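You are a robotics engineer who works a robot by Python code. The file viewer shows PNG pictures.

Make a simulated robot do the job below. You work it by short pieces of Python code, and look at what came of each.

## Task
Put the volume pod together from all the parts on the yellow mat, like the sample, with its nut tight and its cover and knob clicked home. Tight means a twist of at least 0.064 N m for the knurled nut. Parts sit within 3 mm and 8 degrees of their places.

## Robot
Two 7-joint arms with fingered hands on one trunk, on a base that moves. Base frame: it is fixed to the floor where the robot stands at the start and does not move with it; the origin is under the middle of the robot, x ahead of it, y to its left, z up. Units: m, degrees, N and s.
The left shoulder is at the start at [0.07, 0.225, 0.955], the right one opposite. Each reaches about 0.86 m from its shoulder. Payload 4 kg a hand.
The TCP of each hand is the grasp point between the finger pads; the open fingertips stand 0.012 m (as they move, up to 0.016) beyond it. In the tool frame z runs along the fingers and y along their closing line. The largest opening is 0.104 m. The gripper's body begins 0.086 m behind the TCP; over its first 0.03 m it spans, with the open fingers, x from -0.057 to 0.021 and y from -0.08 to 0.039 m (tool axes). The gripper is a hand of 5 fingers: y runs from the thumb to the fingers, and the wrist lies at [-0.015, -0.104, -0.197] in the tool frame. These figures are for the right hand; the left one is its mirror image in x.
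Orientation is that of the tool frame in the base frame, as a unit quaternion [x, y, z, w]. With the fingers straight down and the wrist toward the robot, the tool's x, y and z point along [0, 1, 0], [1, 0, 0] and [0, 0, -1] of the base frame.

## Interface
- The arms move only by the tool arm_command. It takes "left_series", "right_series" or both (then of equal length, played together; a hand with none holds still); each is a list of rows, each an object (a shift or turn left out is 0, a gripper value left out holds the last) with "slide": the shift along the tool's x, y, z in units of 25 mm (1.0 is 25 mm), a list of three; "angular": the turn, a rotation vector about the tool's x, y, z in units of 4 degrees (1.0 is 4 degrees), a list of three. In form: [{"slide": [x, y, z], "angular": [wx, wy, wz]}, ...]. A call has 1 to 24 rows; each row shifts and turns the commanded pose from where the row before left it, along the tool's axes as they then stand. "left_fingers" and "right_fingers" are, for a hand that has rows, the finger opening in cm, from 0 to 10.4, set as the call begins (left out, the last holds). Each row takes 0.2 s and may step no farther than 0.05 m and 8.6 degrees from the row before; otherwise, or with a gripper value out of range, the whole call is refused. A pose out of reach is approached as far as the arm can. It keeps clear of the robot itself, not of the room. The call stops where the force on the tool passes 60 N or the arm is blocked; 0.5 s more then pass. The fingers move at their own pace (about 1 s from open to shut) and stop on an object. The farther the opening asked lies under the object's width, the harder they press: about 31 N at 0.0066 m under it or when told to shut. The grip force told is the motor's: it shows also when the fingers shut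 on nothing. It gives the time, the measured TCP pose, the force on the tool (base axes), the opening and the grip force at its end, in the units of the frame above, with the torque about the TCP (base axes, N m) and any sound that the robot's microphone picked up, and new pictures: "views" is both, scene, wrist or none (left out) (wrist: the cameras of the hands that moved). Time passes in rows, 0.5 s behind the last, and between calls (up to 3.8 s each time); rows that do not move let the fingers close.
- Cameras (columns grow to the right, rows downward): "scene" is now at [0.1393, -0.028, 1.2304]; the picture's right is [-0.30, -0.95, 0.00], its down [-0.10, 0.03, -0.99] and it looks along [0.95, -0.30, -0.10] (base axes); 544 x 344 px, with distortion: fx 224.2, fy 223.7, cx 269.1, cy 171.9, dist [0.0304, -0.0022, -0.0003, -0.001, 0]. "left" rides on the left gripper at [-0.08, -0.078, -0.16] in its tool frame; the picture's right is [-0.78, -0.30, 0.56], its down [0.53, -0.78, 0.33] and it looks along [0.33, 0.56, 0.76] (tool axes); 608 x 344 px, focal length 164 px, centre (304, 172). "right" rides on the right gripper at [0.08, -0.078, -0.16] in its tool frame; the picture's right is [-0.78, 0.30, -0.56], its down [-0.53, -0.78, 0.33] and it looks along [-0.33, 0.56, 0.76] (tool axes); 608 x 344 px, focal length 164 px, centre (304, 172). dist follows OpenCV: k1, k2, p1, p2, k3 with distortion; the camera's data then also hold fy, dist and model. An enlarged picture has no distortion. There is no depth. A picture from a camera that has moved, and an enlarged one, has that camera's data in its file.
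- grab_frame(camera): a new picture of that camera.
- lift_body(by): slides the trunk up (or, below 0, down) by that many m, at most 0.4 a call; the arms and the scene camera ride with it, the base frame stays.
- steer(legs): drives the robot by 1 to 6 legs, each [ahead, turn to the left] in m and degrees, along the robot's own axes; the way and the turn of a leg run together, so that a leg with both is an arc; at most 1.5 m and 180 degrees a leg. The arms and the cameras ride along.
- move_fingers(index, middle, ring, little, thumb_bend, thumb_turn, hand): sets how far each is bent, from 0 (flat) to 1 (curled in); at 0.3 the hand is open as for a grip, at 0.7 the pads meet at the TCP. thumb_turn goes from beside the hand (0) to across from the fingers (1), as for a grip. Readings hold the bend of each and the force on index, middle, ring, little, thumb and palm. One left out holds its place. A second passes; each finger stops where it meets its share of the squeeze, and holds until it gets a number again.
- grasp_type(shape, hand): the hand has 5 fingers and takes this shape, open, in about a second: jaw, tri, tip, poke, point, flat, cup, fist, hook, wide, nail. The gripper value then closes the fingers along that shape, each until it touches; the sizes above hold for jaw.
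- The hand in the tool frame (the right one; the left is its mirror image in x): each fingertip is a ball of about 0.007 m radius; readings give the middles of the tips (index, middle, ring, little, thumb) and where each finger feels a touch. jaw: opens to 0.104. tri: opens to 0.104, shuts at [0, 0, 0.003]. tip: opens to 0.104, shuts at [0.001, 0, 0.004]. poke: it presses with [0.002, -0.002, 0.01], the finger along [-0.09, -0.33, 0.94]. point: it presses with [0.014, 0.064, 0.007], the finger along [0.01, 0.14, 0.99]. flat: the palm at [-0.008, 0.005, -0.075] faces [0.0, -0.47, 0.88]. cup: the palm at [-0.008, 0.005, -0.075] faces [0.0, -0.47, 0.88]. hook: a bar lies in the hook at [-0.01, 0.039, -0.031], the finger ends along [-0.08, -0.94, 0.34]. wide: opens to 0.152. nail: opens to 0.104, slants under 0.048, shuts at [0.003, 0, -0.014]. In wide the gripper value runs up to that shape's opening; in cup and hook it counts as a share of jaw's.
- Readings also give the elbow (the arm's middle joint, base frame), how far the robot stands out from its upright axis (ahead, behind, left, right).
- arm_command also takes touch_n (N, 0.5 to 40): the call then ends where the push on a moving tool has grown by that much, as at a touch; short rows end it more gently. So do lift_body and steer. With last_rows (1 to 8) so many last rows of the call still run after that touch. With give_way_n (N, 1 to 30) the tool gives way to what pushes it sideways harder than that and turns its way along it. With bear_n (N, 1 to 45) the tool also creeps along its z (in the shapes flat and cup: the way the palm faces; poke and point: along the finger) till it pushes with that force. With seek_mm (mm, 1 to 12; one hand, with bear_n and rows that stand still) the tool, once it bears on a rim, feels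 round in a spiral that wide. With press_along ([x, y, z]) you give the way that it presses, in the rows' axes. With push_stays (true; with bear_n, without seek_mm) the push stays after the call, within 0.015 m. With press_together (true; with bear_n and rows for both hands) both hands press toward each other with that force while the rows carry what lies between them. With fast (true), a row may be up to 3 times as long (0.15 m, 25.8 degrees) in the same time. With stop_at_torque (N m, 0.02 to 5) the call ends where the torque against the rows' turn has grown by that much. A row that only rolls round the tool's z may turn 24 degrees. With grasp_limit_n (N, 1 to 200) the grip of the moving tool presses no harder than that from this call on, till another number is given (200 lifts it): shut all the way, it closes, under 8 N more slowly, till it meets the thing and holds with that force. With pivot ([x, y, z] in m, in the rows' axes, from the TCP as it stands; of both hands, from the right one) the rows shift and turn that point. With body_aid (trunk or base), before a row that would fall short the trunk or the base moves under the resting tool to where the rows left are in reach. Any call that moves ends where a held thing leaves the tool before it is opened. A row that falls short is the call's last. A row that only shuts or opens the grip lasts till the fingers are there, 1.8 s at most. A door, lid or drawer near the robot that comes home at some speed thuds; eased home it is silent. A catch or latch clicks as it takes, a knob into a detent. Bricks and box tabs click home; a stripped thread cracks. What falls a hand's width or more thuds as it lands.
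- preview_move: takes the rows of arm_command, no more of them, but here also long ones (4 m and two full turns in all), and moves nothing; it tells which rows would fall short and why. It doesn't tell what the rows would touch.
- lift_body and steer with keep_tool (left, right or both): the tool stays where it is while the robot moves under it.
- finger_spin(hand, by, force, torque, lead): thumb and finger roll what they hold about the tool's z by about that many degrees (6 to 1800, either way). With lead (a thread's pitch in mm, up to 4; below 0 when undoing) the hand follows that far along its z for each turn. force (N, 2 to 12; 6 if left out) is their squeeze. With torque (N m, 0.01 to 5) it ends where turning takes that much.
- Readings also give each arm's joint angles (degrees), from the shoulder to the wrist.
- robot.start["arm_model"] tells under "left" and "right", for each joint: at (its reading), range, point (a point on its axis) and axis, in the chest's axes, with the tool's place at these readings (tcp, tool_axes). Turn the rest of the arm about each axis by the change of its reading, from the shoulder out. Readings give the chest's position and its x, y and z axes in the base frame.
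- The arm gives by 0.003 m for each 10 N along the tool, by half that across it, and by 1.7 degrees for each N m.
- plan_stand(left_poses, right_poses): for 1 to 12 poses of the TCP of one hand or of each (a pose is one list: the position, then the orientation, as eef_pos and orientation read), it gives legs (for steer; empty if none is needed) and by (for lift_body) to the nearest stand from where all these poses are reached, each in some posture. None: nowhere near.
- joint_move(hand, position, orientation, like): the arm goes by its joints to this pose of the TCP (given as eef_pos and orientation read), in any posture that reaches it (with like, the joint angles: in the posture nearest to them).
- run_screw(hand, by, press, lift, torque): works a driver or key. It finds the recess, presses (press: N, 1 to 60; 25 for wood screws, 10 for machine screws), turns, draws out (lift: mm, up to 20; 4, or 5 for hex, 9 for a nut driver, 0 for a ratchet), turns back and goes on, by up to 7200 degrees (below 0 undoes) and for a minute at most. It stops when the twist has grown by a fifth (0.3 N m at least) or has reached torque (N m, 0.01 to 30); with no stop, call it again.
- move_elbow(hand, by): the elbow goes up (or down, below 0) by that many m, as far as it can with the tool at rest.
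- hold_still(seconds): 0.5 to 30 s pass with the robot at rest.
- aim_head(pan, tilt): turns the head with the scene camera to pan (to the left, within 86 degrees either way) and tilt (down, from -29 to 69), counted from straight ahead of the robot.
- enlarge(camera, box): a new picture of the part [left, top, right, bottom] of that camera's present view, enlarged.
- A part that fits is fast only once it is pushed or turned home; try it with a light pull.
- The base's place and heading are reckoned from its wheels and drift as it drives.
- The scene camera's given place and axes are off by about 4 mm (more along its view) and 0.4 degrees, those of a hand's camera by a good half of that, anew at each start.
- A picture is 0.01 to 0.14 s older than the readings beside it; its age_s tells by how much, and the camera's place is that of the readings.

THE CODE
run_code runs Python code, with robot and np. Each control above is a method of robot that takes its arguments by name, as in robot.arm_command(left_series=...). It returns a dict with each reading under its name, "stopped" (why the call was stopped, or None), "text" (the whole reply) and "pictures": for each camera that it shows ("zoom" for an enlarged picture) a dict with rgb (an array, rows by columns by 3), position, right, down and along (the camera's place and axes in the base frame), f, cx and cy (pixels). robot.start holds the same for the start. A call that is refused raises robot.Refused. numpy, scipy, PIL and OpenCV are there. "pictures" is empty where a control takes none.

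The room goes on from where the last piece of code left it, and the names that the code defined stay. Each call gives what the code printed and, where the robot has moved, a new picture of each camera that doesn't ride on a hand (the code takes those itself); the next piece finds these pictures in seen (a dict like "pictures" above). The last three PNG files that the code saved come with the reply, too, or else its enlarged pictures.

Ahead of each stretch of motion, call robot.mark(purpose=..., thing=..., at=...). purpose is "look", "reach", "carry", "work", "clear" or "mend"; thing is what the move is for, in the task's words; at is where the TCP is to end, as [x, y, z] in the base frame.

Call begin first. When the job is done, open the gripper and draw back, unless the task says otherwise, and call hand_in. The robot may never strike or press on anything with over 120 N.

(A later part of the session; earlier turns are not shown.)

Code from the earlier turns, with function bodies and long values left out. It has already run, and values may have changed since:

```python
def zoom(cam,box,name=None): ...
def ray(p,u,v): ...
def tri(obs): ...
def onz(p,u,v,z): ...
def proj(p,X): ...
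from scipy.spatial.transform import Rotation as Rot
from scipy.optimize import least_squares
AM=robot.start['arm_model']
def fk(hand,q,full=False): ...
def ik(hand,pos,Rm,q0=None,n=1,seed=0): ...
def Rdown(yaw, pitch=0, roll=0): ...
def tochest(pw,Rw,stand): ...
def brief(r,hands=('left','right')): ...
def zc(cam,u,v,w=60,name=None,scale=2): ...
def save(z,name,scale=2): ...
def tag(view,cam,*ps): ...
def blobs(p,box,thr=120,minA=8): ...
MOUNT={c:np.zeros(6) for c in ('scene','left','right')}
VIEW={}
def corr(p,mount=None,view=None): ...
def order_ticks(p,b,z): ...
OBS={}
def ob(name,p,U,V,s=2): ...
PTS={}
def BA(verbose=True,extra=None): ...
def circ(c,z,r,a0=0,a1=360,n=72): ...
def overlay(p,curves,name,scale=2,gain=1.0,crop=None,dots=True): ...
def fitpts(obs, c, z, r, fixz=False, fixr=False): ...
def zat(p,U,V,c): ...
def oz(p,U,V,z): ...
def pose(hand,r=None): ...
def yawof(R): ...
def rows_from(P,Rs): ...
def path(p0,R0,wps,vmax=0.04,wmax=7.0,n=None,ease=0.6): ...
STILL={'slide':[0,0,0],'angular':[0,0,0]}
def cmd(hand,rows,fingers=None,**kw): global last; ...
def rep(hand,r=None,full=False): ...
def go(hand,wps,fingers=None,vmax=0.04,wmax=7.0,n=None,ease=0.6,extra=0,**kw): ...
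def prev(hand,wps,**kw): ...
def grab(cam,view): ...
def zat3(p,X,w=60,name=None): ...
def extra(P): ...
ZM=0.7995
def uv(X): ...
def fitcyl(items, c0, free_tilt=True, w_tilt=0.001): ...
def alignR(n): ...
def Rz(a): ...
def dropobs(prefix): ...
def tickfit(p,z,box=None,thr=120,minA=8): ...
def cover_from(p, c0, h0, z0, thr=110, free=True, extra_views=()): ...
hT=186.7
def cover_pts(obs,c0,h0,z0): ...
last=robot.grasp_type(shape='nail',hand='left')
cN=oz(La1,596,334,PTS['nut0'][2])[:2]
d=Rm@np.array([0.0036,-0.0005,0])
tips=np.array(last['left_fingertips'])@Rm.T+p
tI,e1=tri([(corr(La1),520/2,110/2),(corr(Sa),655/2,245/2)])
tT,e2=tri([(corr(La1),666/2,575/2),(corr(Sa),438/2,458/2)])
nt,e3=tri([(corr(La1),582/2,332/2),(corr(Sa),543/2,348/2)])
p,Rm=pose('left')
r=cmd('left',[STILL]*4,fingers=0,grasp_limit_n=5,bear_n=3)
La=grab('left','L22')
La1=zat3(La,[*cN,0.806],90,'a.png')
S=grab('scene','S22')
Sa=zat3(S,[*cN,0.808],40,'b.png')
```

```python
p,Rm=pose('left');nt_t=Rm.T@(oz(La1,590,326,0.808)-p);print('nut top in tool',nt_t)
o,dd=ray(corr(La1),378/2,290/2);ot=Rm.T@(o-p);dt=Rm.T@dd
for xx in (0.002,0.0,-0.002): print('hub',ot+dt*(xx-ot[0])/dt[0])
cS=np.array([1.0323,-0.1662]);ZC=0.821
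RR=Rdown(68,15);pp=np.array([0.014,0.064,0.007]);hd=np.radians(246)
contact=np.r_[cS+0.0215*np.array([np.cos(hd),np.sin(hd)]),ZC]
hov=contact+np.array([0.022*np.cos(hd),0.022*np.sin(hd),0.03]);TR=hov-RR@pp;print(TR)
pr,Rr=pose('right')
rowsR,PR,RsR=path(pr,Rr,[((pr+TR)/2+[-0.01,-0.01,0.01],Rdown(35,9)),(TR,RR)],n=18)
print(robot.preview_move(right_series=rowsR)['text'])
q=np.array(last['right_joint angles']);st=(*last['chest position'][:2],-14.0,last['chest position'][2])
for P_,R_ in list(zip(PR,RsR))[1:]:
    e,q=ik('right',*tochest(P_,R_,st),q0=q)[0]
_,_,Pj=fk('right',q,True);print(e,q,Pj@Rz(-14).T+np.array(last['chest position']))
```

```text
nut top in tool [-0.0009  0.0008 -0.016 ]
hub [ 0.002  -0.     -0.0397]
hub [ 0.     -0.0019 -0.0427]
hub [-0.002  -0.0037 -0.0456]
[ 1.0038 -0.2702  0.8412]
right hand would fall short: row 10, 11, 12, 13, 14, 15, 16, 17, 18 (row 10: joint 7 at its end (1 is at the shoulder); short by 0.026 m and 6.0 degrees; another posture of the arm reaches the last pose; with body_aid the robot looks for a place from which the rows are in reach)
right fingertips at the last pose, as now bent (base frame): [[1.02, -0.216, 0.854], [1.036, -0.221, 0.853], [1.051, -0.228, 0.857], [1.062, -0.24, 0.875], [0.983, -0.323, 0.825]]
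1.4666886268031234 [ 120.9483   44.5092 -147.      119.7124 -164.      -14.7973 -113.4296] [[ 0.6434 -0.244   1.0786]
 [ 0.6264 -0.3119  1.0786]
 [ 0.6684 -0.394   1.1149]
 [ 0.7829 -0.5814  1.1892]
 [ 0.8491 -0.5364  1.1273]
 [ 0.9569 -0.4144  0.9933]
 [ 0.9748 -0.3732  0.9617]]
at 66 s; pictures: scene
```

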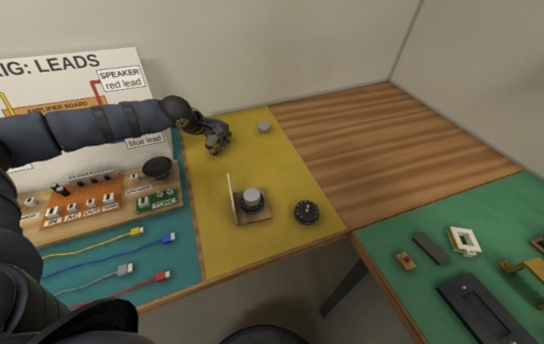

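```python
def world(hand,q):
    _,_,Pj=fk(hand,q,True);return Pj@Rz(-14).T+np.array(last['chest position'])
for yaw,pitch in ((68,15),(55,15),(45,15),(68,0),(50,0)):
    R_=Rdown(yaw,pitch);T_=contact-R_@pp
    sols=[s for s in ik('right',*tochest(T_,R_,st),n=30,seed=1) if s[0]<0.05]
    sols=sorted(sols,key=lambda s:-world('right',s[1])[3][2])
    print(yaw,pitch)
    for e,q in sols[:9]: print('   ',np.round(q),world('right',q)[3])
```

```text
68 15
    [-59. 147.  27. 117.  45.  17.  41.] [ 0.8259 -0.541   1.2091]
    [-59. 146.  27. 117.  45.  17.  42.] [ 0.8256 -0.5416  1.2086]
    [-61. 143.  31. 117.  31.  14.  54.] [ 0.8178 -0.5555  1.1941]
    [ 118.   39. -147.  117. -158.  -13. -119.] [ 0.8138 -0.5621  1.1863]
    [ 118.   39. -147.  117. -158.  -13. -119.] [ 0.8138 -0.5621  1.1863]
    [ 117.   40. -146.  117. -164.  -13. -113.] [ 0.8112 -0.5662  1.181 ]
    [ 105.   49. -129.  117.  -41.   16.  119.] [ 0.7872 -0.5968  1.1267]
    [ 103.   50. -126.  117.  -47.   17.  124.] [ 0.7836 -0.6002  1.1174]
    [ 102.   50. -125.  117.  -50.   18.  126.] [ 0.7818 -0.6017  1.113 ]
55 15
    [-56. 147.  24. 127. 114.  15. -19.] [ 0.8207 -0.5387  1.2204]
    [-57. 145.  25. 127. 116.  14. -22.] [ 0.8171 -0.5453  1.2144]
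    [ 116.   44. -144.  127.  -14.   -6.  102.] [ 0.7939 -0.5815  1.1712]
    [ 115.   45. -143.  127.   -6.   -5.   94.] [ 0.7923 -0.5835  1.1681]
    [ 115.   45. -143.  127.   -2.   -5.   90.] [ 0.7915 -0.5846  1.1664]
    [ 114.   46. -142.  127.    7.   -6.   81.] [ 0.7897 -0.5869  1.1627]
    [-66. 134.  38. 127.  10.  -6.  78.] [ 0.7891 -0.5876  1.1615]
    [ 109.   50. -134.  127.   49.   -9.   36.] [ 0.7776 -0.6002  1.1367]
    [  90.   57. -112.  127. -110.   21. -172.] [ 0.7511 -0.6181  1.0725]
45 15
    [-57. 147.  24. 134. 150.  25. -48.] [ 0.8223 -0.5388  1.2181]
    [-57. 147.  24. 134. 150.  25. -48.] [ 0.8223 -0.5388  1.2181]
    [-66. 135.  38. 134.  -0. -21.  94.] [ 0.7923 -0.5854  1.1624]
    [-66. 135.  38. 134.  -0. -21.  94.] [ 0.7923 -0.5854  1.1624]
    [ 112.   46. -140.  134.    4.  -21.   88.] [ 0.7884 -0.5899  1.1546]
    [ 102.   53. -128.  134.   25.  -23.   62.] [ 0.7676 -0.6092  1.1103]
    [ 101.   53. -127.  134.   26.  -23.   61.] [ 0.7665 -0.61    1.1077]
    [  94.   56. -118.  134.   34.  -26.   50.] [ 0.7555 -0.6163  1.0826]
    [ 76.  59. -97. 134.  45. -33.  33.] [ 0.734  -0.6207  1.0297]
68 0
    [ 126.   29. -147.  117.  -25.   14.  120.] [ 0.8315 -0.5158  1.2389]
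    [-58. 147.  39. 117. -45.  17. 138.] [ 0.826  -0.5361  1.2172]
    [-58. 147.  39. 117. -45.  17. 138.] [ 0.826  -0.5361  1.2172]
    [-58. 147.  39. 117. -45.  17. 138.] [ 0.826  -0.5361  1.2172]
    [ 122.   33. -141.  117.  -46.   17.  139.] [ 0.8257 -0.5371  1.2161]
    [-60. 144.  42. 117. 126. -20. -35.] [ 0.8226 -0.5474  1.2027]
    [ 107.   44. -121.  117.  106.  -32.  -21.] [ 0.8099 -0.5796  1.1418]
    [ 89.  48. -99. 117. -85.  46. 163.] [ 0.7977 -0.5946  1.0714]
    [ 85.  48. -94. 117. -86.  49. 163.] [ 0.7956 -0.5952  1.0574]
50 0
    [ 128.   30. -147.  128.   54.  -11.   56.] [ 0.8222 -0.5193  1.2458]
    [-55. 147.  37. 128.  62. -15.  46.] [ 0.8184 -0.5347  1.2297]
    [-55. 147.  37. 128.  62. -15.  46.] [ 0.8184 -0.5347  1.2297]
    [-55. 147.  37. 128.  62. -15.  46.] [ 0.8184 -0.5347  1.2297]
    [-59. 142.  43. 128.  68. -21.  37.] [ 0.8124 -0.5552  1.2032]
    [ 104.   47. -117.  128.   72.  -36.   25.] [ 0.7968 -0.5911  1.1268]
    [ 104.   47. -117.  128.   72.  -36.   25.] [ 0.7967 -0.5913  1.1262]
    [ 84.  51. -94. 128.  71. -50.  18.] [ 0.7836 -0.6017  1.0537]
    [ 65.  50. -73. 128.  68. -62.  13.] [ 0.7728 -0.5942  0.9882]
at 66 s; pictures: none, as the robot has not moved
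```

```python
for yaw,pitch,roll in ((55,15,0),(50,0,0),(45,10,0),(40,0,0),(35,0,15),(35,0,-15),(45,0,15),(45,0,-15),(55,5,15),(55,5,-15),(30,0,0),(20,0,20),(20,0,-20)):
    R_=Rdown(yaw,pitch,roll);T_=contact-R_@pp
    rows_,P_,Rs_=path(pr,Rr,[((pr+T_)/2+[-0.01,-0.01,0.03],Rdown((yaw-14)/2,pitch/2,roll/2)),(T_,R_)],n=18)
    t=robot.preview_move(right_series=rows_)['text'].split('\n')[0]
    q=np.array(last['right_joint angles'])
    for a_,b_ in list(zip(P_,Rs_))[1:]: e,q=ik('right',*tochest(a_,b_,st),q0=q)[0]
    print(yaw,pitch,roll,'wrist',T_+R_@np.array([-0.015,-0.104,-0.197]),t[:110],round(e,2),np.round(q))
```

```text
55 15 0 wrist [ 0.9239 -0.3787  0.9746] every row is in reach 0.0 [  90.   57. -112.  127. -110.   21. -172.]
50 0 0 wrist [ 0.9378 -0.3332  1.025 ] every row is in reach 0.0 [  53.   46.  -59.  128. -114.   71. -171.]
45 10 0 wrist [ 0.902  -0.3484  0.9927] every row is in reach 0.0 [  44.   52.  -58.  133. -124.   57. -166.]
40 0 0 wrist [ 0.9135 -0.316   1.025 ] every row is in reach 0.0 [  53.   45.  -61.  133. -123.   73. -156.]
35 0 15 wrist [ 0.9323 -0.3484  1.0105] every row is in reach 0.0 [  48.   48.  -56.  128. -112.   67. -155.]
35 0 -15 wrist [ 0.8717 -0.2619  1.0256] every row is in reach 0.0 [  60.   39.  -73.  140. -143.   87. -143.]
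45 0 15 wrist [ 0.9619 -0.3618  1.0105] every row is in reach 0.0 [  51.   47.  -56.  122. -102.   67. -170.]
45 0 -15 wrist [ 0.8872 -0.2871  1.0256] every row is in reach 0.0 [  57.   43.  -68.  138. -136.   79. -157.]
55 5 15 wrist [ 0.9843 -0.3828  0.9952] right hand would fall short: row 14, 15, 16, 17, 18 (row 14: joint 7 at its end (1 is at the shoulder); short  2.69 [  97.   50. -114.  122.  -90.   30. -172.]
55 5 -15 wrist [ 0.897  -0.3233  1.0101] every row is in reach 0.0 [  53.   50.  -66.  136. -130.   63. -172.]
30 0 0 wrist [ 0.8926 -0.295   1.025 ] every row is in reach 0.0 [  54.   44.  -65.  137. -132.   79. -140.]
20 0 20 wrist [ 0.8989 -0.3345  1.0028] every row is in reach 0.0 [  45.   49.  -57.  135. -124.   66. -133.]
20 0 -20 wrist [ 0.8511 -0.2033  1.0226] every row is in reach 0.0 [  68.   27.  -85.  140. -149.  106. -120.]
at 66 s; pictures: scene
```

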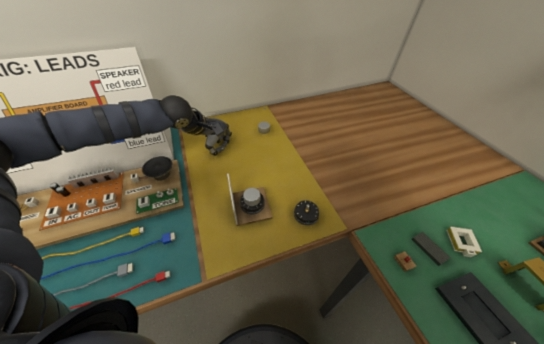

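```python
def ik_elb(hand,pos,Rm,q0,ez):
    m=AM[hand];lo,hi=np.array(m['range']).T
    def f(q):
        p,R,P=fk(hand,q,True);return np.r_[(p-pos)*100,Rot.from_matrix(R@Rm.T).as_rotvec()*20,(P[3][2]-ez)*10]
    s=least_squares(f,np.clip(q0,lo+.1,hi-.1),bounds=(lo,hi));return np.linalg.norm(s.fun[:6]),s.x
hd=np.radians(232);contact=np.r_[cS+0.0215*np.array([np.cos(hd),np.sin(hd)]),ZC]
for ypr in ((38,10,8),(35,5,12),(30,5,15)):
    R_=Rdown(*ypr);T_=contact-R_@pp;print(ypr,'cam',T_+R_@np.array([0.08,-0.078,-0.16]))
    for ez in (0.05,0,-0.05,-0.1,-0.15):
        e,q=ik_elb('right',*tochest(T_,R_,st),np.array([70,50,-80,130,-120,55,-160.]),ez);print('  ',round(e,2),np.round(q),world('right',q)[3])
for n_,(U_,V_) in dict(plate=(480,305),whiteframe=(466,240),bridge=(530,268),grey=(430,248)).items(): print(n_,onz(corr(S),U_,V_,0.81))
```

```text
(38, 10, 8) cam [ 0.8591 -0.2547  0.9683]
   0.0 [ 106.   50. -130.  134. -145.   24. -114.] [ 0.7781 -0.6014  1.1285]
   0.0 [  92.   56. -113.  134. -133.   31. -131.] [ 0.7592 -0.6147  1.0785]
   0.0 [  75.   58.  -95.  134. -127.   39. -142.] [ 0.7418 -0.6177  1.0285]
   0.0 [  58.   57.  -75.  134. -124.   47. -151.] [ 0.7258 -0.6109  0.9785]
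   0.0 [  42.   53.  -57.  134. -123.   55. -158.] [ 0.7113 -0.594   0.9285]
(35, 5, 12) cam [ 0.8734 -0.2487  0.985 ]
   0.0 [ 106.   50. -126.  132. -127.   27. -123.] [ 0.7816 -0.5995  1.1285]
   0.0 [  92.   54. -110.  132. -121.   35. -134.] [ 0.766  -0.6116  1.0785]
   0.0 [  76.   56.  -92.  132. -119.   44. -142.] [ 0.7517 -0.6137  1.0285]
   0.0 [  59.   55.  -73.  132. -118.   53. -148.] [ 0.7386 -0.6064  0.9785]
   0.0 [  45.   51.  -57.  132. -119.   62. -154.] [ 0.7267 -0.5889  0.9285]
(30, 5, 15) cam [ 0.8728 -0.2439  0.9863]
   0.0 [ 106.   50. -127.  134. -135.   27. -111.] [ 0.7813 -0.5997  1.1285]
   0.0 [  92.   55. -111.  134. -127.   35. -124.] [ 0.7645 -0.6123  1.0785]
   0.0 [  76.   57.  -93.  134. -123.   43. -133.] [ 0.749  -0.6149  1.0285]
   0.0 [  59.   55.  -74.  134. -122.   52. -140.] [ 0.7346 -0.6079  0.9785]
   0.0 [  44.   51.  -57.  134. -122.   60. -147.] [ 0.7215 -0.5907  0.9285]
plate [ 0.8522 -0.4695  0.81  ]
whiteframe [ 0.9793 -0.5126  0.81  ]
bridge [ 0.9257 -0.6058  0.81  ]
grey [ 0.9562 -0.4268  0.81  ]
at 66 s; pictures: none, as the robot has not moved
```

```python
RR=Rdown(36,8,10);hov=contact+np.array([0.025*np.cos(hd),0.025*np.sin(hd),0.02]);TR=hov-RR@pp
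RL=Rdown(-45);nt_t=np.array([-0.0015,-0.0003,-0.0158]);TL=np.r_[cS,0.8407+0.008+0.005]-RL@nt_t;print(TL,TR)
robot.mark(purpose='reach',thing='pod, to hold it down',at=[float(t) for t in contact-RR@pp])
last=robot.grasp_type(shape='point',hand='right');print(last['right_fingertips']);rep('left')
p,Rm=pose('left');pr,Rr=pose('right')
lift=[{'slide':[0,0,-0.32],'angular':[0,0,0]}]*3;p1=p+Rm@np.array([0,0,-0.024])
rowsL,_,_=path(p1,Rm,[([1.225,0.02,0.875],Rdown(-29)),([1.13,-0.12,0.885],Rdown(-38)),(TL+[0.008,-0.002,0.022],RL),(TL,RL)],n=17,ease=0.5)
rowsL=lift+rowsL
rowsR,_,_=path(pr,Rr,[((pr+TR)/2+[-0.015,-0.015,0.0],Rdown(12,4,5)),(TR,RR)],n=20)
print(max(np.linalg.norm(r['slide']) for r in rowsL),max(np.linalg.norm(r['angular']) for r in rowsR))
print(robot.preview_move(left_series=rowsL,right_series=rowsR)['text'])
```

```text
[ 1.0336 -0.1654  0.8379] [ 0.9607 -0.2526  0.8365]
[[0.0136, 0.0633, 0.0011], [-0.0096, -0.0085, -0.0515], [-0.0255, -0.0097, -0.0604], [-0.0367, -0.0102, -0.0619], [0.0175, 0.0322, -0.026]]
t=67.4 stop=None left pos=[1.2614 0.0876 0.792 ] yaw=-25.1 z=[ 0.0021 -0.0034 -1.    ] F=[0.3, -0.8, 3.9] M=[0.0, 0.01, -0.04] w=0.0127 gf=5.3 ff=[7.5, 0.0, 0.1, 0.0, 5.3, 0.0]
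1.2213375688769479 0.8893263963329129
every row is in reach
left fingertips at the last pose, as now bent (base frame): [[1.042, -0.177, 0.852], [1.039, -0.157, 0.895], [1.049, -0.144, 0.902], [1.057, -0.135, 0.907], [1.023, -0.156, 0.854]]
right fingertips at the last pose, as now bent (base frame): [[1.003, -0.205, 0.847], [0.96, -0.277, 0.885], [0.967, -0.292, 0.89], [0.974, -0.302, 0.89], [0.975, -0.226, 0.87]]
at 67 s; pictures: scene
```

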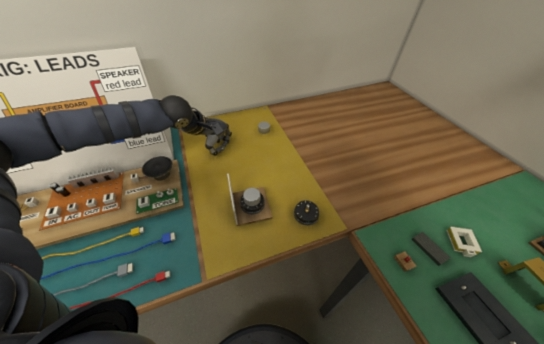

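```python
robot.mark(purpose='carry',thing='knurled nut',at=[float(TL[0]),float(TL[1]),0.82])
r=robot.arm_command(left_series=rowsL,right_series=rowsR);last=r;rep('left');rep('right');print(r['left_fingertips'],r['right_elbow'],r['right_joint angles'])
La=grab('left','L23');La1=zat3(La,[*cS,0.835],110,'a.png')
S=grab('scene','S23');Sa=zat3(S,[*cS,0.84],56,'b.png')
Ra=grab('right','R23');Ra1=zat3(Ra,[*cS,0.835],90,'c.png')
```

```text
t=71.9 stop=None left pos=[ 1.0359 -0.1644  0.8382] yaw=-44.5 z=[-0.0042  0.0048 -1.    ] F=[-0.1, 0.2, -1.5] M=[0.02, -0.01, 0.01] w=0.0117 gf=5.1 ff=[4.0, 0.1, 0.1, 0.1, 4.0, 0.0]
  | left joints allow a turn about the tool's z of: [230.0, -100.0]
  | right joints allow a turn about the tool's z of: [30.0, -10.0]
t=71.9 stop=None right pos=[ 0.9617 -0.2533  0.8369] yaw=36.1 z=[ 0.0072  0.2186 -0.9758] F=[0.2, 0.4, -0.1] M=[0.01, 0.0, 0.01] w=0.0001 gf=0.0 ff=[0.1, 0.1, 0.0, 0.0, 0.0, 0.0]
  | left joints allow a turn about the tool's z of: [230.0, -100.0]
  | right joints allow a turn about the tool's z of: [30.0, -10.0]
[[-0.0035, 0.0132, -0.013], [0.0087, -0.0025, -0.0572], [0.0254, -0.0052, -0.064], [0.037, -0.0058, -0.0683], [-0.001, -0.0162, -0.0148]] [0.7041, -0.6173, 0.9926] [57.6, 61.7, -70.0, 136.9, -116.8, 49.6, -152.2]
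at 72 s; pictures: scene, a.png, b.png, c.png
```

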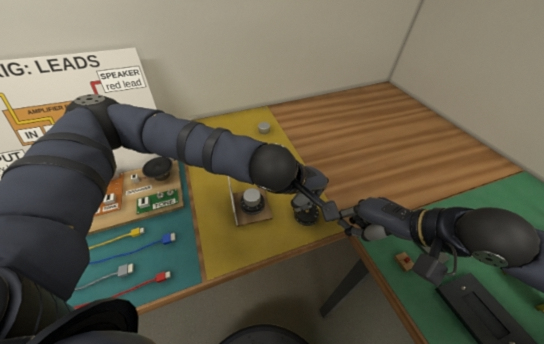

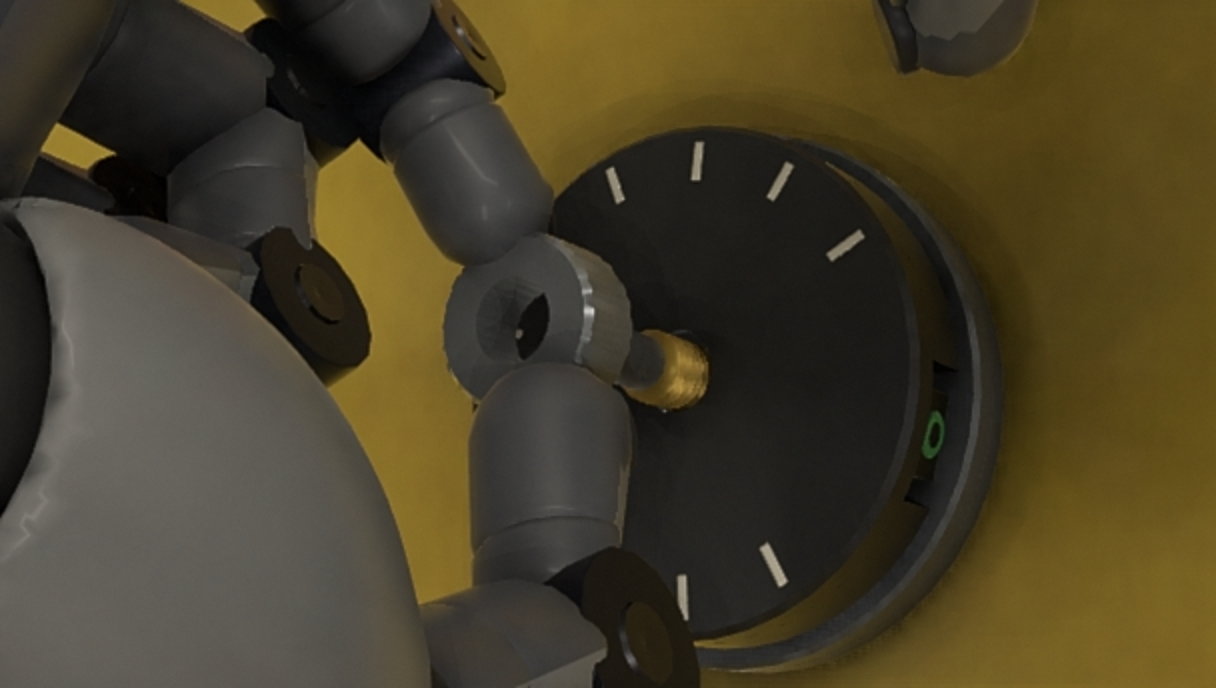

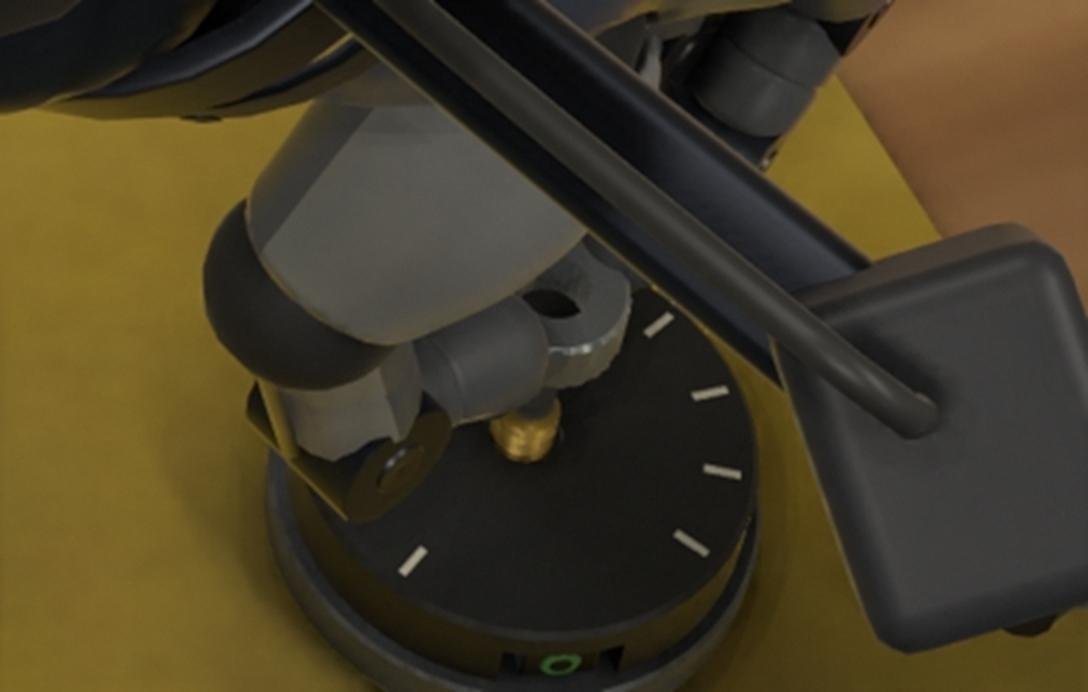

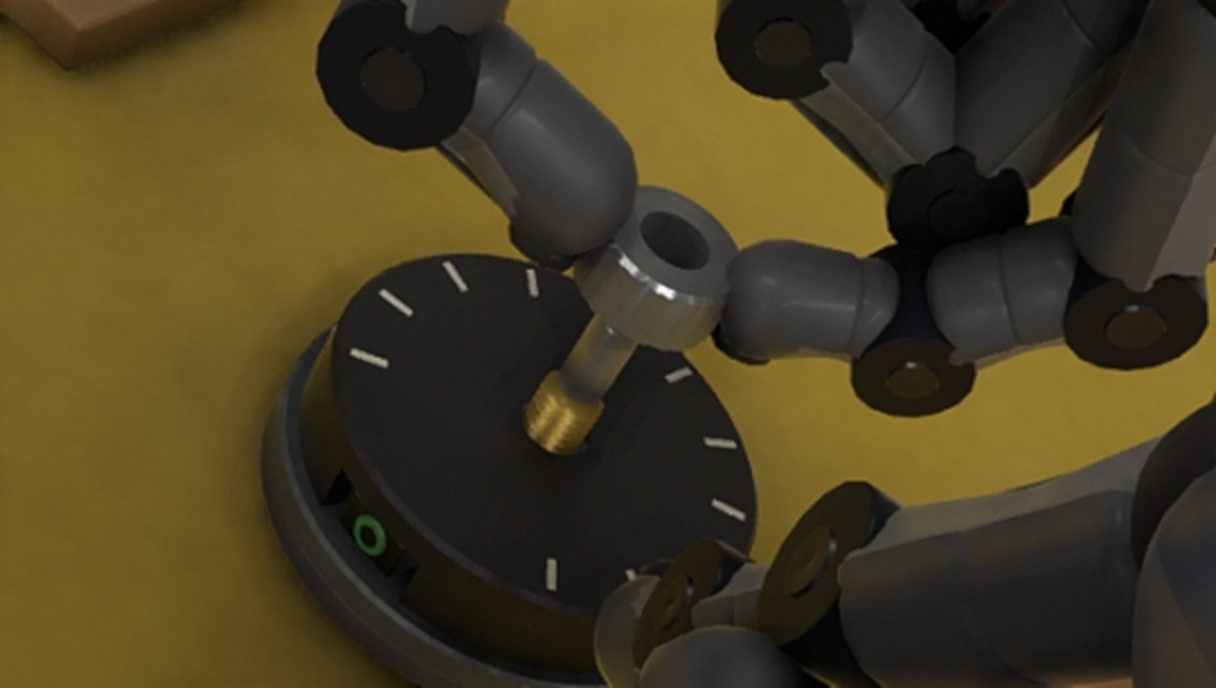

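```python
ob('d0',La1,846,245);ob('d0',Sa,691,543);ob('d0',Ra1,551,574)
ob('d3',La1,615,185);ob('d3',Sa,658,325);ob('d3',Ra1,720,442)
ob('d9',La1,683,597);ob('d9',Ra1,396,302)
ob('d10',La1,774,565);ob('d10',Sa,413,561);ob('d10',Ra1,369,358)
ob('d2',La1,698,161);ob('d2',Sa,710,393);ob('d2',Ra1,728,510)
ob('d_jk',La1,934,435);ob('d_jk',Sa,560,665);ob('d_jk',Ra1,370,535)
ob('e_nut',La1,512.5,319);ob('e_nut',Ra1,675,240)
BA(False,extra);print({k:PTS[k] for k in ('e_nut','c_sh','d0','d3','d9','d10','d2','d_jk')},{k:np.round(VIEW[k][:3]*1000,2) for k in ('L23','R23','S23')},MOUNT)
items=[(La1,*t,0.008,0.0044) for t in ((476,315),(549,318),(517,277),(510,361))]+[(Ra1,*t,0.008,0.0044) for t in ((640,228),(662,211),(710,253),(690,270))]+[(Sa,*t,0.008,0.0044) for t in ((560,318),(581,303))]
items+=[(La1,*t,0,0.0044) for t in ((515,335),(540,294))]+[(La1,*t,0,0.0089) for t in ((633,330),(615,272))]+[(Ra1,*t,0,0.0089) for t in ((600,318),(670,351),(705,338))]+[(Sa,*t,0,0.0089) for t in ((570,388),(600,375))]
x,e=fitcyl(items,[*cS,0.845]);print(x,e)
ns=np.array([x[3],x[4],1]);ov=[x[:3]+circ((0,0),h,r_,n=30)@alignR(ns) for h,r_ in ((0,0.009),(0.008,0.0084),(0.008,0.0044))]+[circ(cS,0.827,0.004,n=20),circ(cS,0.821,0.004,n=20),circ(cS,0.835,0.003,n=20)]
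overlay(Ra1,ov,'a.png',gain=1.4);overlay(La1,ov,'b.png',gain=1.4);
```

```text
{'e_nut': array([ 1.0331, -0.1655,  0.8512]), 'c_sh': array([ 1.0325, -0.1657,  0.8402]), 'd0': array([ 1.0172, -0.1852,  0.8205]), 'd3': array([ 1.0486, -0.1839,  0.8206]), 'd9': array([ 1.0222, -0.1441,  0.8204]), 'd10': array([ 1.0135, -0.1511,  0.8201]), 'd2': array([ 1.0326, -0.1882,  0.8306]), 'd_jk': array([ 1.0047, -0.1694,  0.8121])} {'L23': array([ 0.03, -0.11,  0.04]), 'R23': array([ 0.04,  0.02, -0.07]), 'S23': array([-0.06, -0.01, -0.01])} {'scene': array([ 0.0022,  0.0025, -0.0026, -0.0068,  0.0079,  0.005 ]), 'left': array([ 0.0007, -0.0018,  0.0007, -0.0016, -0.0007, -0.0005]), 'right': array([-0.0005,  0.0011, -0.0002,  0.0006, -0.0003, -0.0028])}
[ 1.0337 -0.1657  0.843  -0.0515  0.021 ] [ 0.1  -0.18 -0.13 -0.33 -0.06  0.16 -0.08 -0.02 -0.26 -0.61  0.43  0.11
  0.33  0.16  0.18  0.22 -0.19  0.39  0.46]
at 72 s; pictures: a.png, b.png
```

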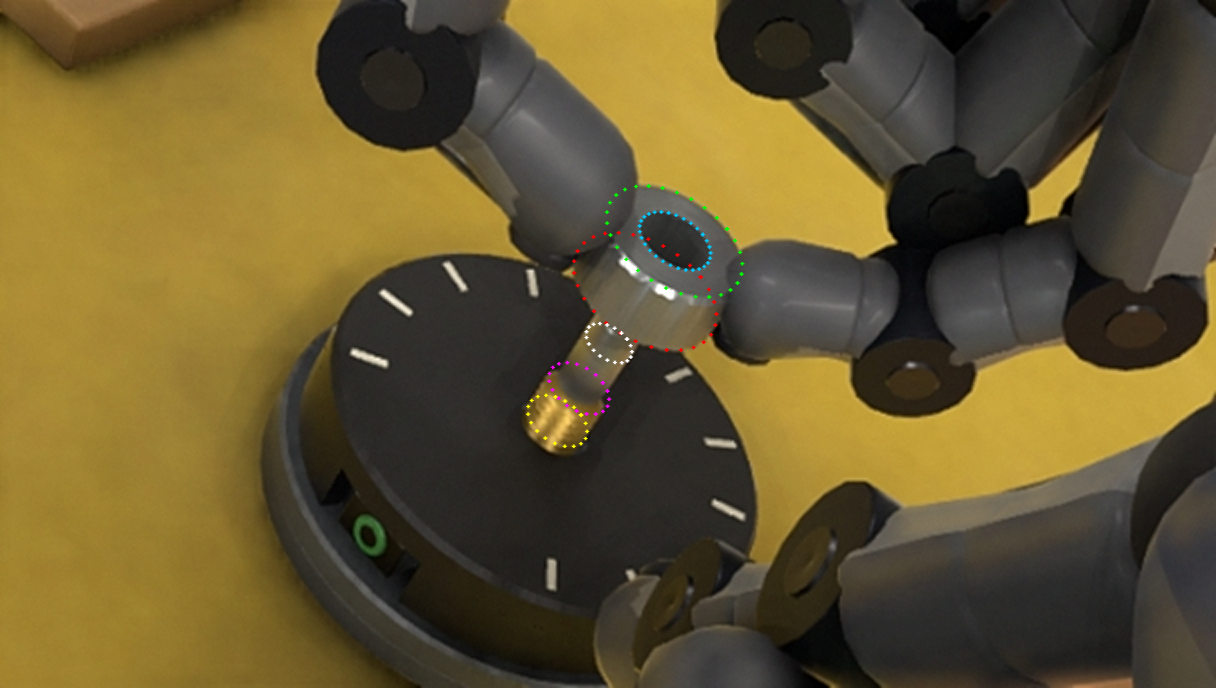

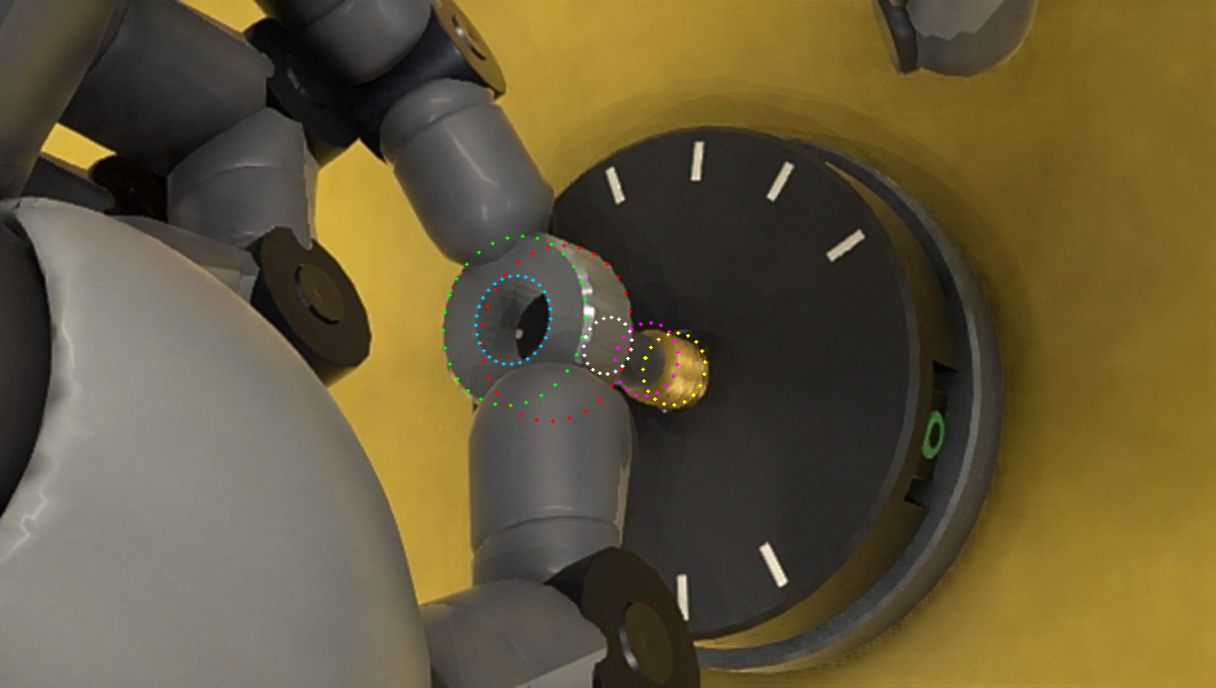

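```python
OBS['d2']=[o for o in OBS['d2'] if o[0] is not Ra1];OBS['d3']=[o for o in OBS['d3'] if o[0] is not Ra1]
ob('d3',Ra1,728,510);ob('d4',Ra1,720,442)
BA(False,extra);print({k:PTS[k] for k in ('e_nut','c_sh','d0','d3','d9','d10','d2','d_jk')},{k:np.round(VIEW[k][:3]*1000,2) for k in ('L23','R23','S23')},MOUNT)
x,e=fitcyl(items,[*cS,0.845]);print(x,e)
fC=cover_pts([(La1,0,846,245),(La1,1,780,181),(La1,2,698,161),(La1,3,615,185),(La1,10,774,565),(Sa,0,691,543),(Sa,1,722,471),(Sa,2,710,393),(Sa,10,413,561),(Ra1,0,551,574),(Ra1,3,728,510),(Ra1,4,720,442),(Ra1,10,369,358),(Ra1,9,396,302),(Ra1,8,455,276)],cS,hT,0.82);print(fC)
for h in (0.8205,):
    print(fitpts([(Ra1,525,420),(Ra1,535,442),(Ra1,562,453),(Ra1,584,440),(La1,709,372),(La1,700,398),(La1,676,410),(La1,700,342),(Sa,492,435),(Sa,524,463),(Sa,555,440)],cS,h,0.004,fixz=True))
print([zat(Ra1,*t,PTS['c_sh'][:2]) for t in ((567,358),(633,350),(584,320),(611,385))],ZM)
```

```text
{'e_nut': array([ 1.0327, -0.1655,  0.8518]), 'c_sh': array([ 1.0325, -0.1657,  0.8404]), 'd0': array([ 1.0172, -0.1851,  0.8207]), 'd3': array([ 1.0487, -0.1839,  0.8206]), 'd9': array([ 1.0221, -0.1441,  0.8207]), 'd10': array([ 1.0132, -0.1511,  0.8205]), 'd2': array([ 1.0382, -0.1893,  0.8216]), 'd_jk': array([ 1.0045, -0.1694,  0.8126])} {'L23': array([ 0.04, -0.12,  0.03]), 'R23': array([ 0.01,  0.01, -0.06]), 'S23': array([-0.07, -0.  ,  0.02])} {'scene': array([ 0.0023,  0.0025, -0.0024, -0.0068,  0.0077,  0.0049]), 'left': array([ 0.0007, -0.0018,  0.0008, -0.0017, -0.0008, -0.0003]), 'right': array([-0.0002,  0.0007, -0.    ,  0.0003, -0.0009, -0.0035])}
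[ 1.0333 -0.1656  0.8435 -0.0459  0.0219] [ 0.02 -0.09 -0.11 -0.37 -0.06  0.14 -0.08 -0.02 -0.24 -0.69  0.4   0.13
  0.36  0.19  0.14  0.18 -0.2   0.35  0.37]
{'c': array([ 1.0324, -0.1661,  0.8205]), 'h': np.float64(186.76917251657977), 'n': array([ 0.0016, -0.0014,  1.    ]), 'rms': 0.07993075911019204}
(array([ 1.032 , -0.166 ,  0.8205,  0.0041]), array([-0.34,  0.35,  0.12,  0.09, -0.16,  0.04,  0.04,  0.09,  0.02,
        0.16, -0.42]))
[(np.float64(0.0303), np.float64(0.003)), (np.float64(0.0367), np.float64(-0.0029)), (np.float64(0.0363), np.float64(0.0037)), (np.float64(0.0307), np.float64(-0.0031))] 0.7995
at 72 s; pictures: none, as the robot has not moved
```

```python
cS=np.array([1.0324,-0.1659]);p,Rm=pose('left');nc=x[:3]+np.array([x[3],x[4],1])*0.004
Q=alignR([x[3]*0.7,x[4]*0.7,1]);RP=Q@Rm;nct=Rm.T@(nc-p);T0=np.r_[cS,nc[2]-0.001]-RP@nct;print(T0-p)
rows1,_,_=path(p,Rm,[(T0,RP)],n=2);rows2,_,_=path(T0,RP,[(T0+[0,0,-0.019],RP)],n=7,ease=0)
r=cmd('left',rows1+rows2,touch_n=2);rep('left');print(r['left_fingertips'])
La=grab('left','L24');La1=zat3(La,[*cS,0.828],110,'a.png')
Ra=grab('right','R24');Ra1=zat3(Ra,[*cS,0.828],80,'c.png')
```

```text
[-0.001  -0.0002 -0.0011]
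t=74.0 stop=None left pos=[ 1.0339 -0.1651  0.8186] yaw=-45.0 z=[-0.0366  0.0151 -0.9992] F=[0.2, 0.9, 0.8] M=[0.0, -0.01, 0.02] w=0.0117 gf=4.4 ff=[3.9, 0.0, 0.0, 0.0, 4.5, 0.0]
  | left joints allow a turn about the tool's z of: [220.0, -110.0]
[[-0.0035, 0.0132, -0.013], [0.0087, -0.0025, -0.0572], [0.0254, -0.0052, -0.064], [0.037, -0.0058, -0.0683], [-0.001, -0.0162, -0.0148]]
at 74 s; pictures: scene, a.png, c.png
```

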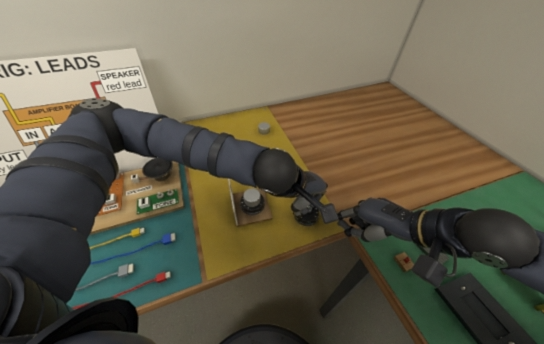

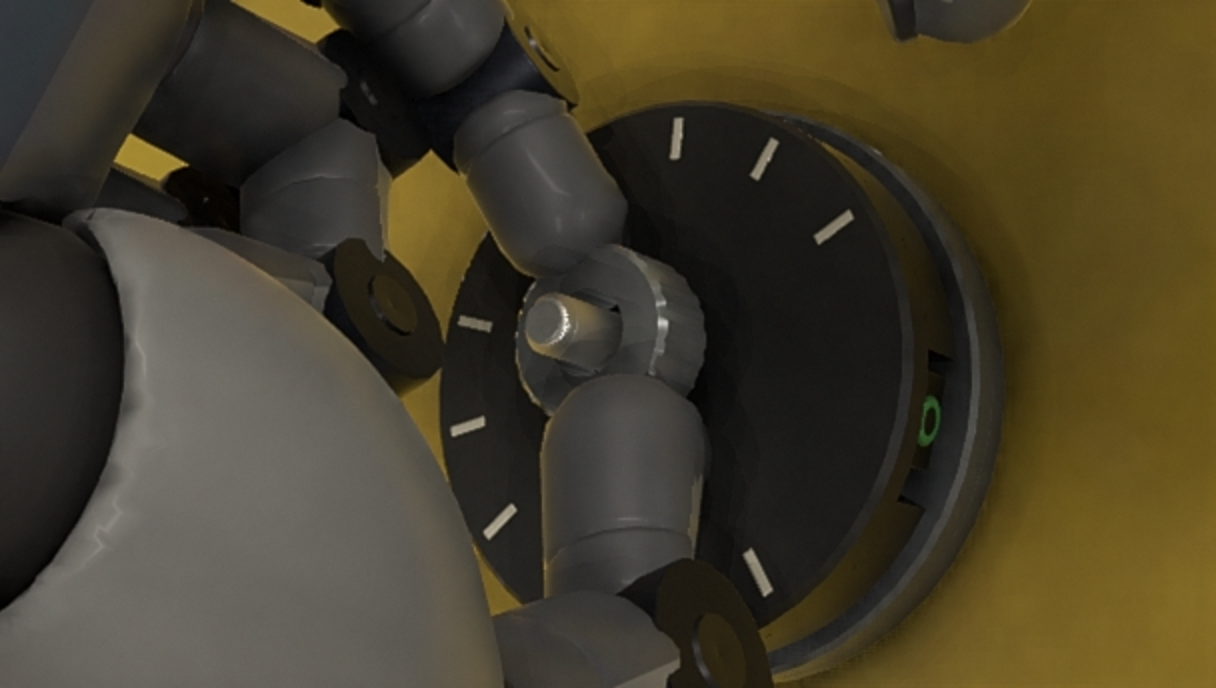

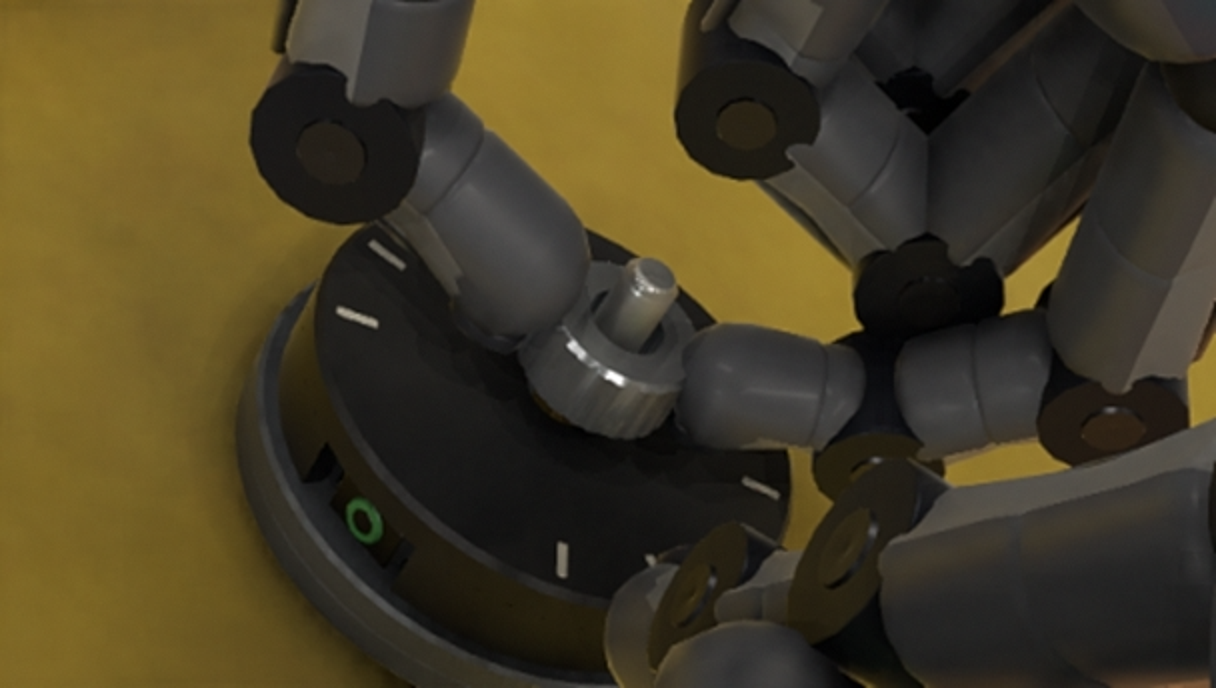

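```python
ob('d0',La1,833,227);ob('d0',Ra1,563,560);ob('d10',La1,759,573);ob('d10',Ra1,357,317);ob('c_sh',La1,547,320);ob('c_sh',Ra1,653,276);ob('d_jk',La1,929,421);ob('d_jk',Ra1,364,521)
BA(False,extra);print({k:PTS[k] for k in ('c_sh','d0','d10')},{k:np.round(VIEW[k][:3]*1000,2) for k in ('L24','R24')})
items=[(La1,*t,0.008,0.0044) for t in ((622,325),(600,288),(580,376))]+[(Ra1,*t,0.008,0.0044) for t in ((593,308),(612,342),(645,354),(668,333))]
items+=[(La1,*t,0,0.0089) for t in ((706,340),(690,285),(694,385))]+[(Ra1,*t,0,0.0089) for t in ((525,365),(550,402),(600,434),(635,439),(668,415))]+[(La1,*t,0.0078,0.0088) for t in ((515,345),(530,395),(665,325),(650,275))]+[(Ra1,*t,0.0078,0.0088) for t in ((577,350),(615,378),(660,385))]
x,e=fitcyl(items,[*cS,0.824]);print(x,e)
ns=np.array([x[3],x[4],1]);ov=[x[:3]+circ((0,0),h,r_,n=30)@alignR(ns) for h,r_ in ((0,0.009),(0.008,0.0084),(0.008,0.0044))]
overlay(Ra1,ov,'a.png',gain=1.4);
```

```text
{'c_sh': array([ 1.0323, -0.166 ,  0.84  ]), 'd0': array([ 1.0172, -0.1848,  0.82  ]), 'd10': array([ 1.0129, -0.1506,  0.8203])} {'L24': array([-0.33, -0.2 ,  0.09]), 'R24': array([ 0.35, -0.18, -0.11])}
[ 1.0329 -0.1669  0.8248 -0.0169  0.0309] [-0.2  -0.1   0.18 -0.28 -0.06 -0.    0.24  0.27  0.02  0.32 -0.15 -0.22
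  0.15  0.28 -0.08 -0.04  0.21  0.18 -0.08  0.04  0.23 -0.32]
at 74 s; pictures: a.png
```

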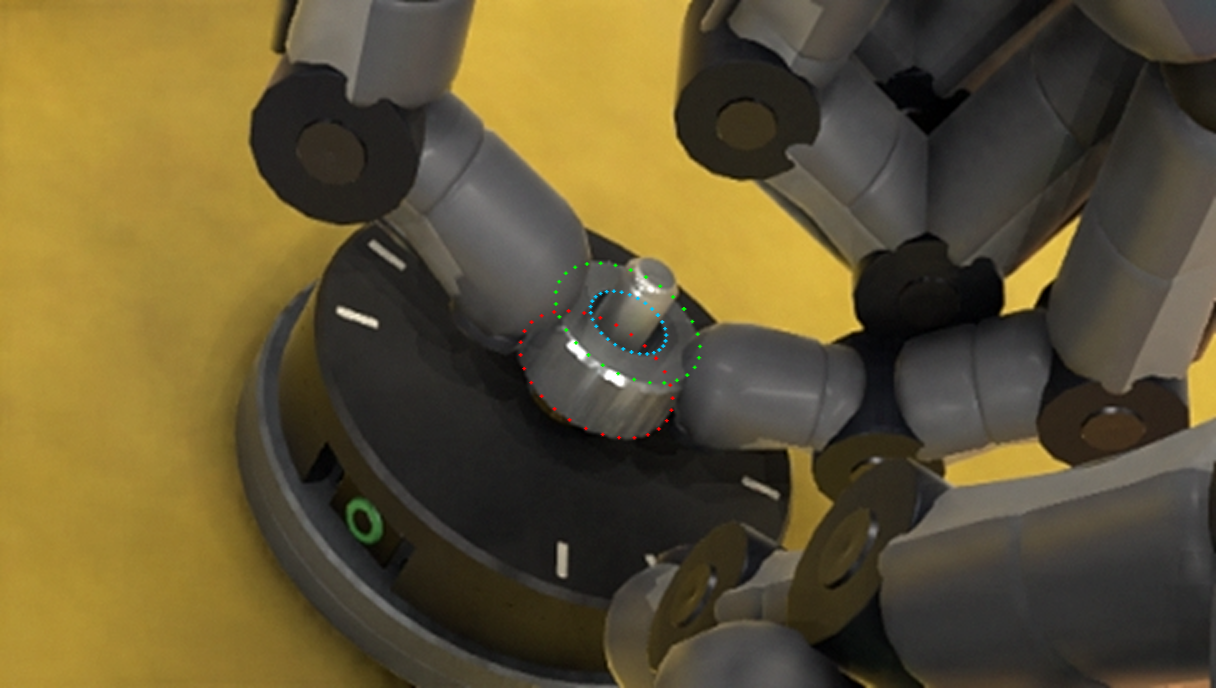

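```python
p,Rm=pose('left')
r=go('left',[(p+[-0.0003,0.0005,-0.005],Rm)],n=5,ease=0,touch_n=2);print(r['left_fingertips'])
La=grab('left','L25');La1=zat3(La,[*cS,0.828],110,'a.png')
Ra=grab('right','R25');Ra1=zat3(Ra,[*cS,0.828],80,'c.png')
```

```text
t=75.1 stop=stopped in row 3 (left hand): the force on the tool changed by as much as was asked; the commanded pose now lies on the row's line, as far along as the tool got left pos=[ 1.0345 -0.1658  0.8178] yaw=-45.0 z=[-0.0366  0.0151 -0.9992] F=[-0.4, 0.0, 0.3] M=[0.0, 0.04, -0.02] w=0.0116 gf=4.3 ff=[4.3, 0.0, 0.0, 0.1, 5.1, 0.1]
  | left joints allow a turn about the tool's z of: [220.0, -110.0]
  | stopped in row 3 (left hand): the force on the tool changed by as much as was asked; the commanded pose now lies on the row's line, as far along as the tool got
[[-0.0035, 0.0132, -0.013], [0.0087, -0.0025, -0.0572], [0.0254, -0.0052, -0.064], [0.037, -0.0058, -0.0683], [-0.001, -0.0162, -0.0148]]
at 75 s; pictures: scene, a.png, c.png
```

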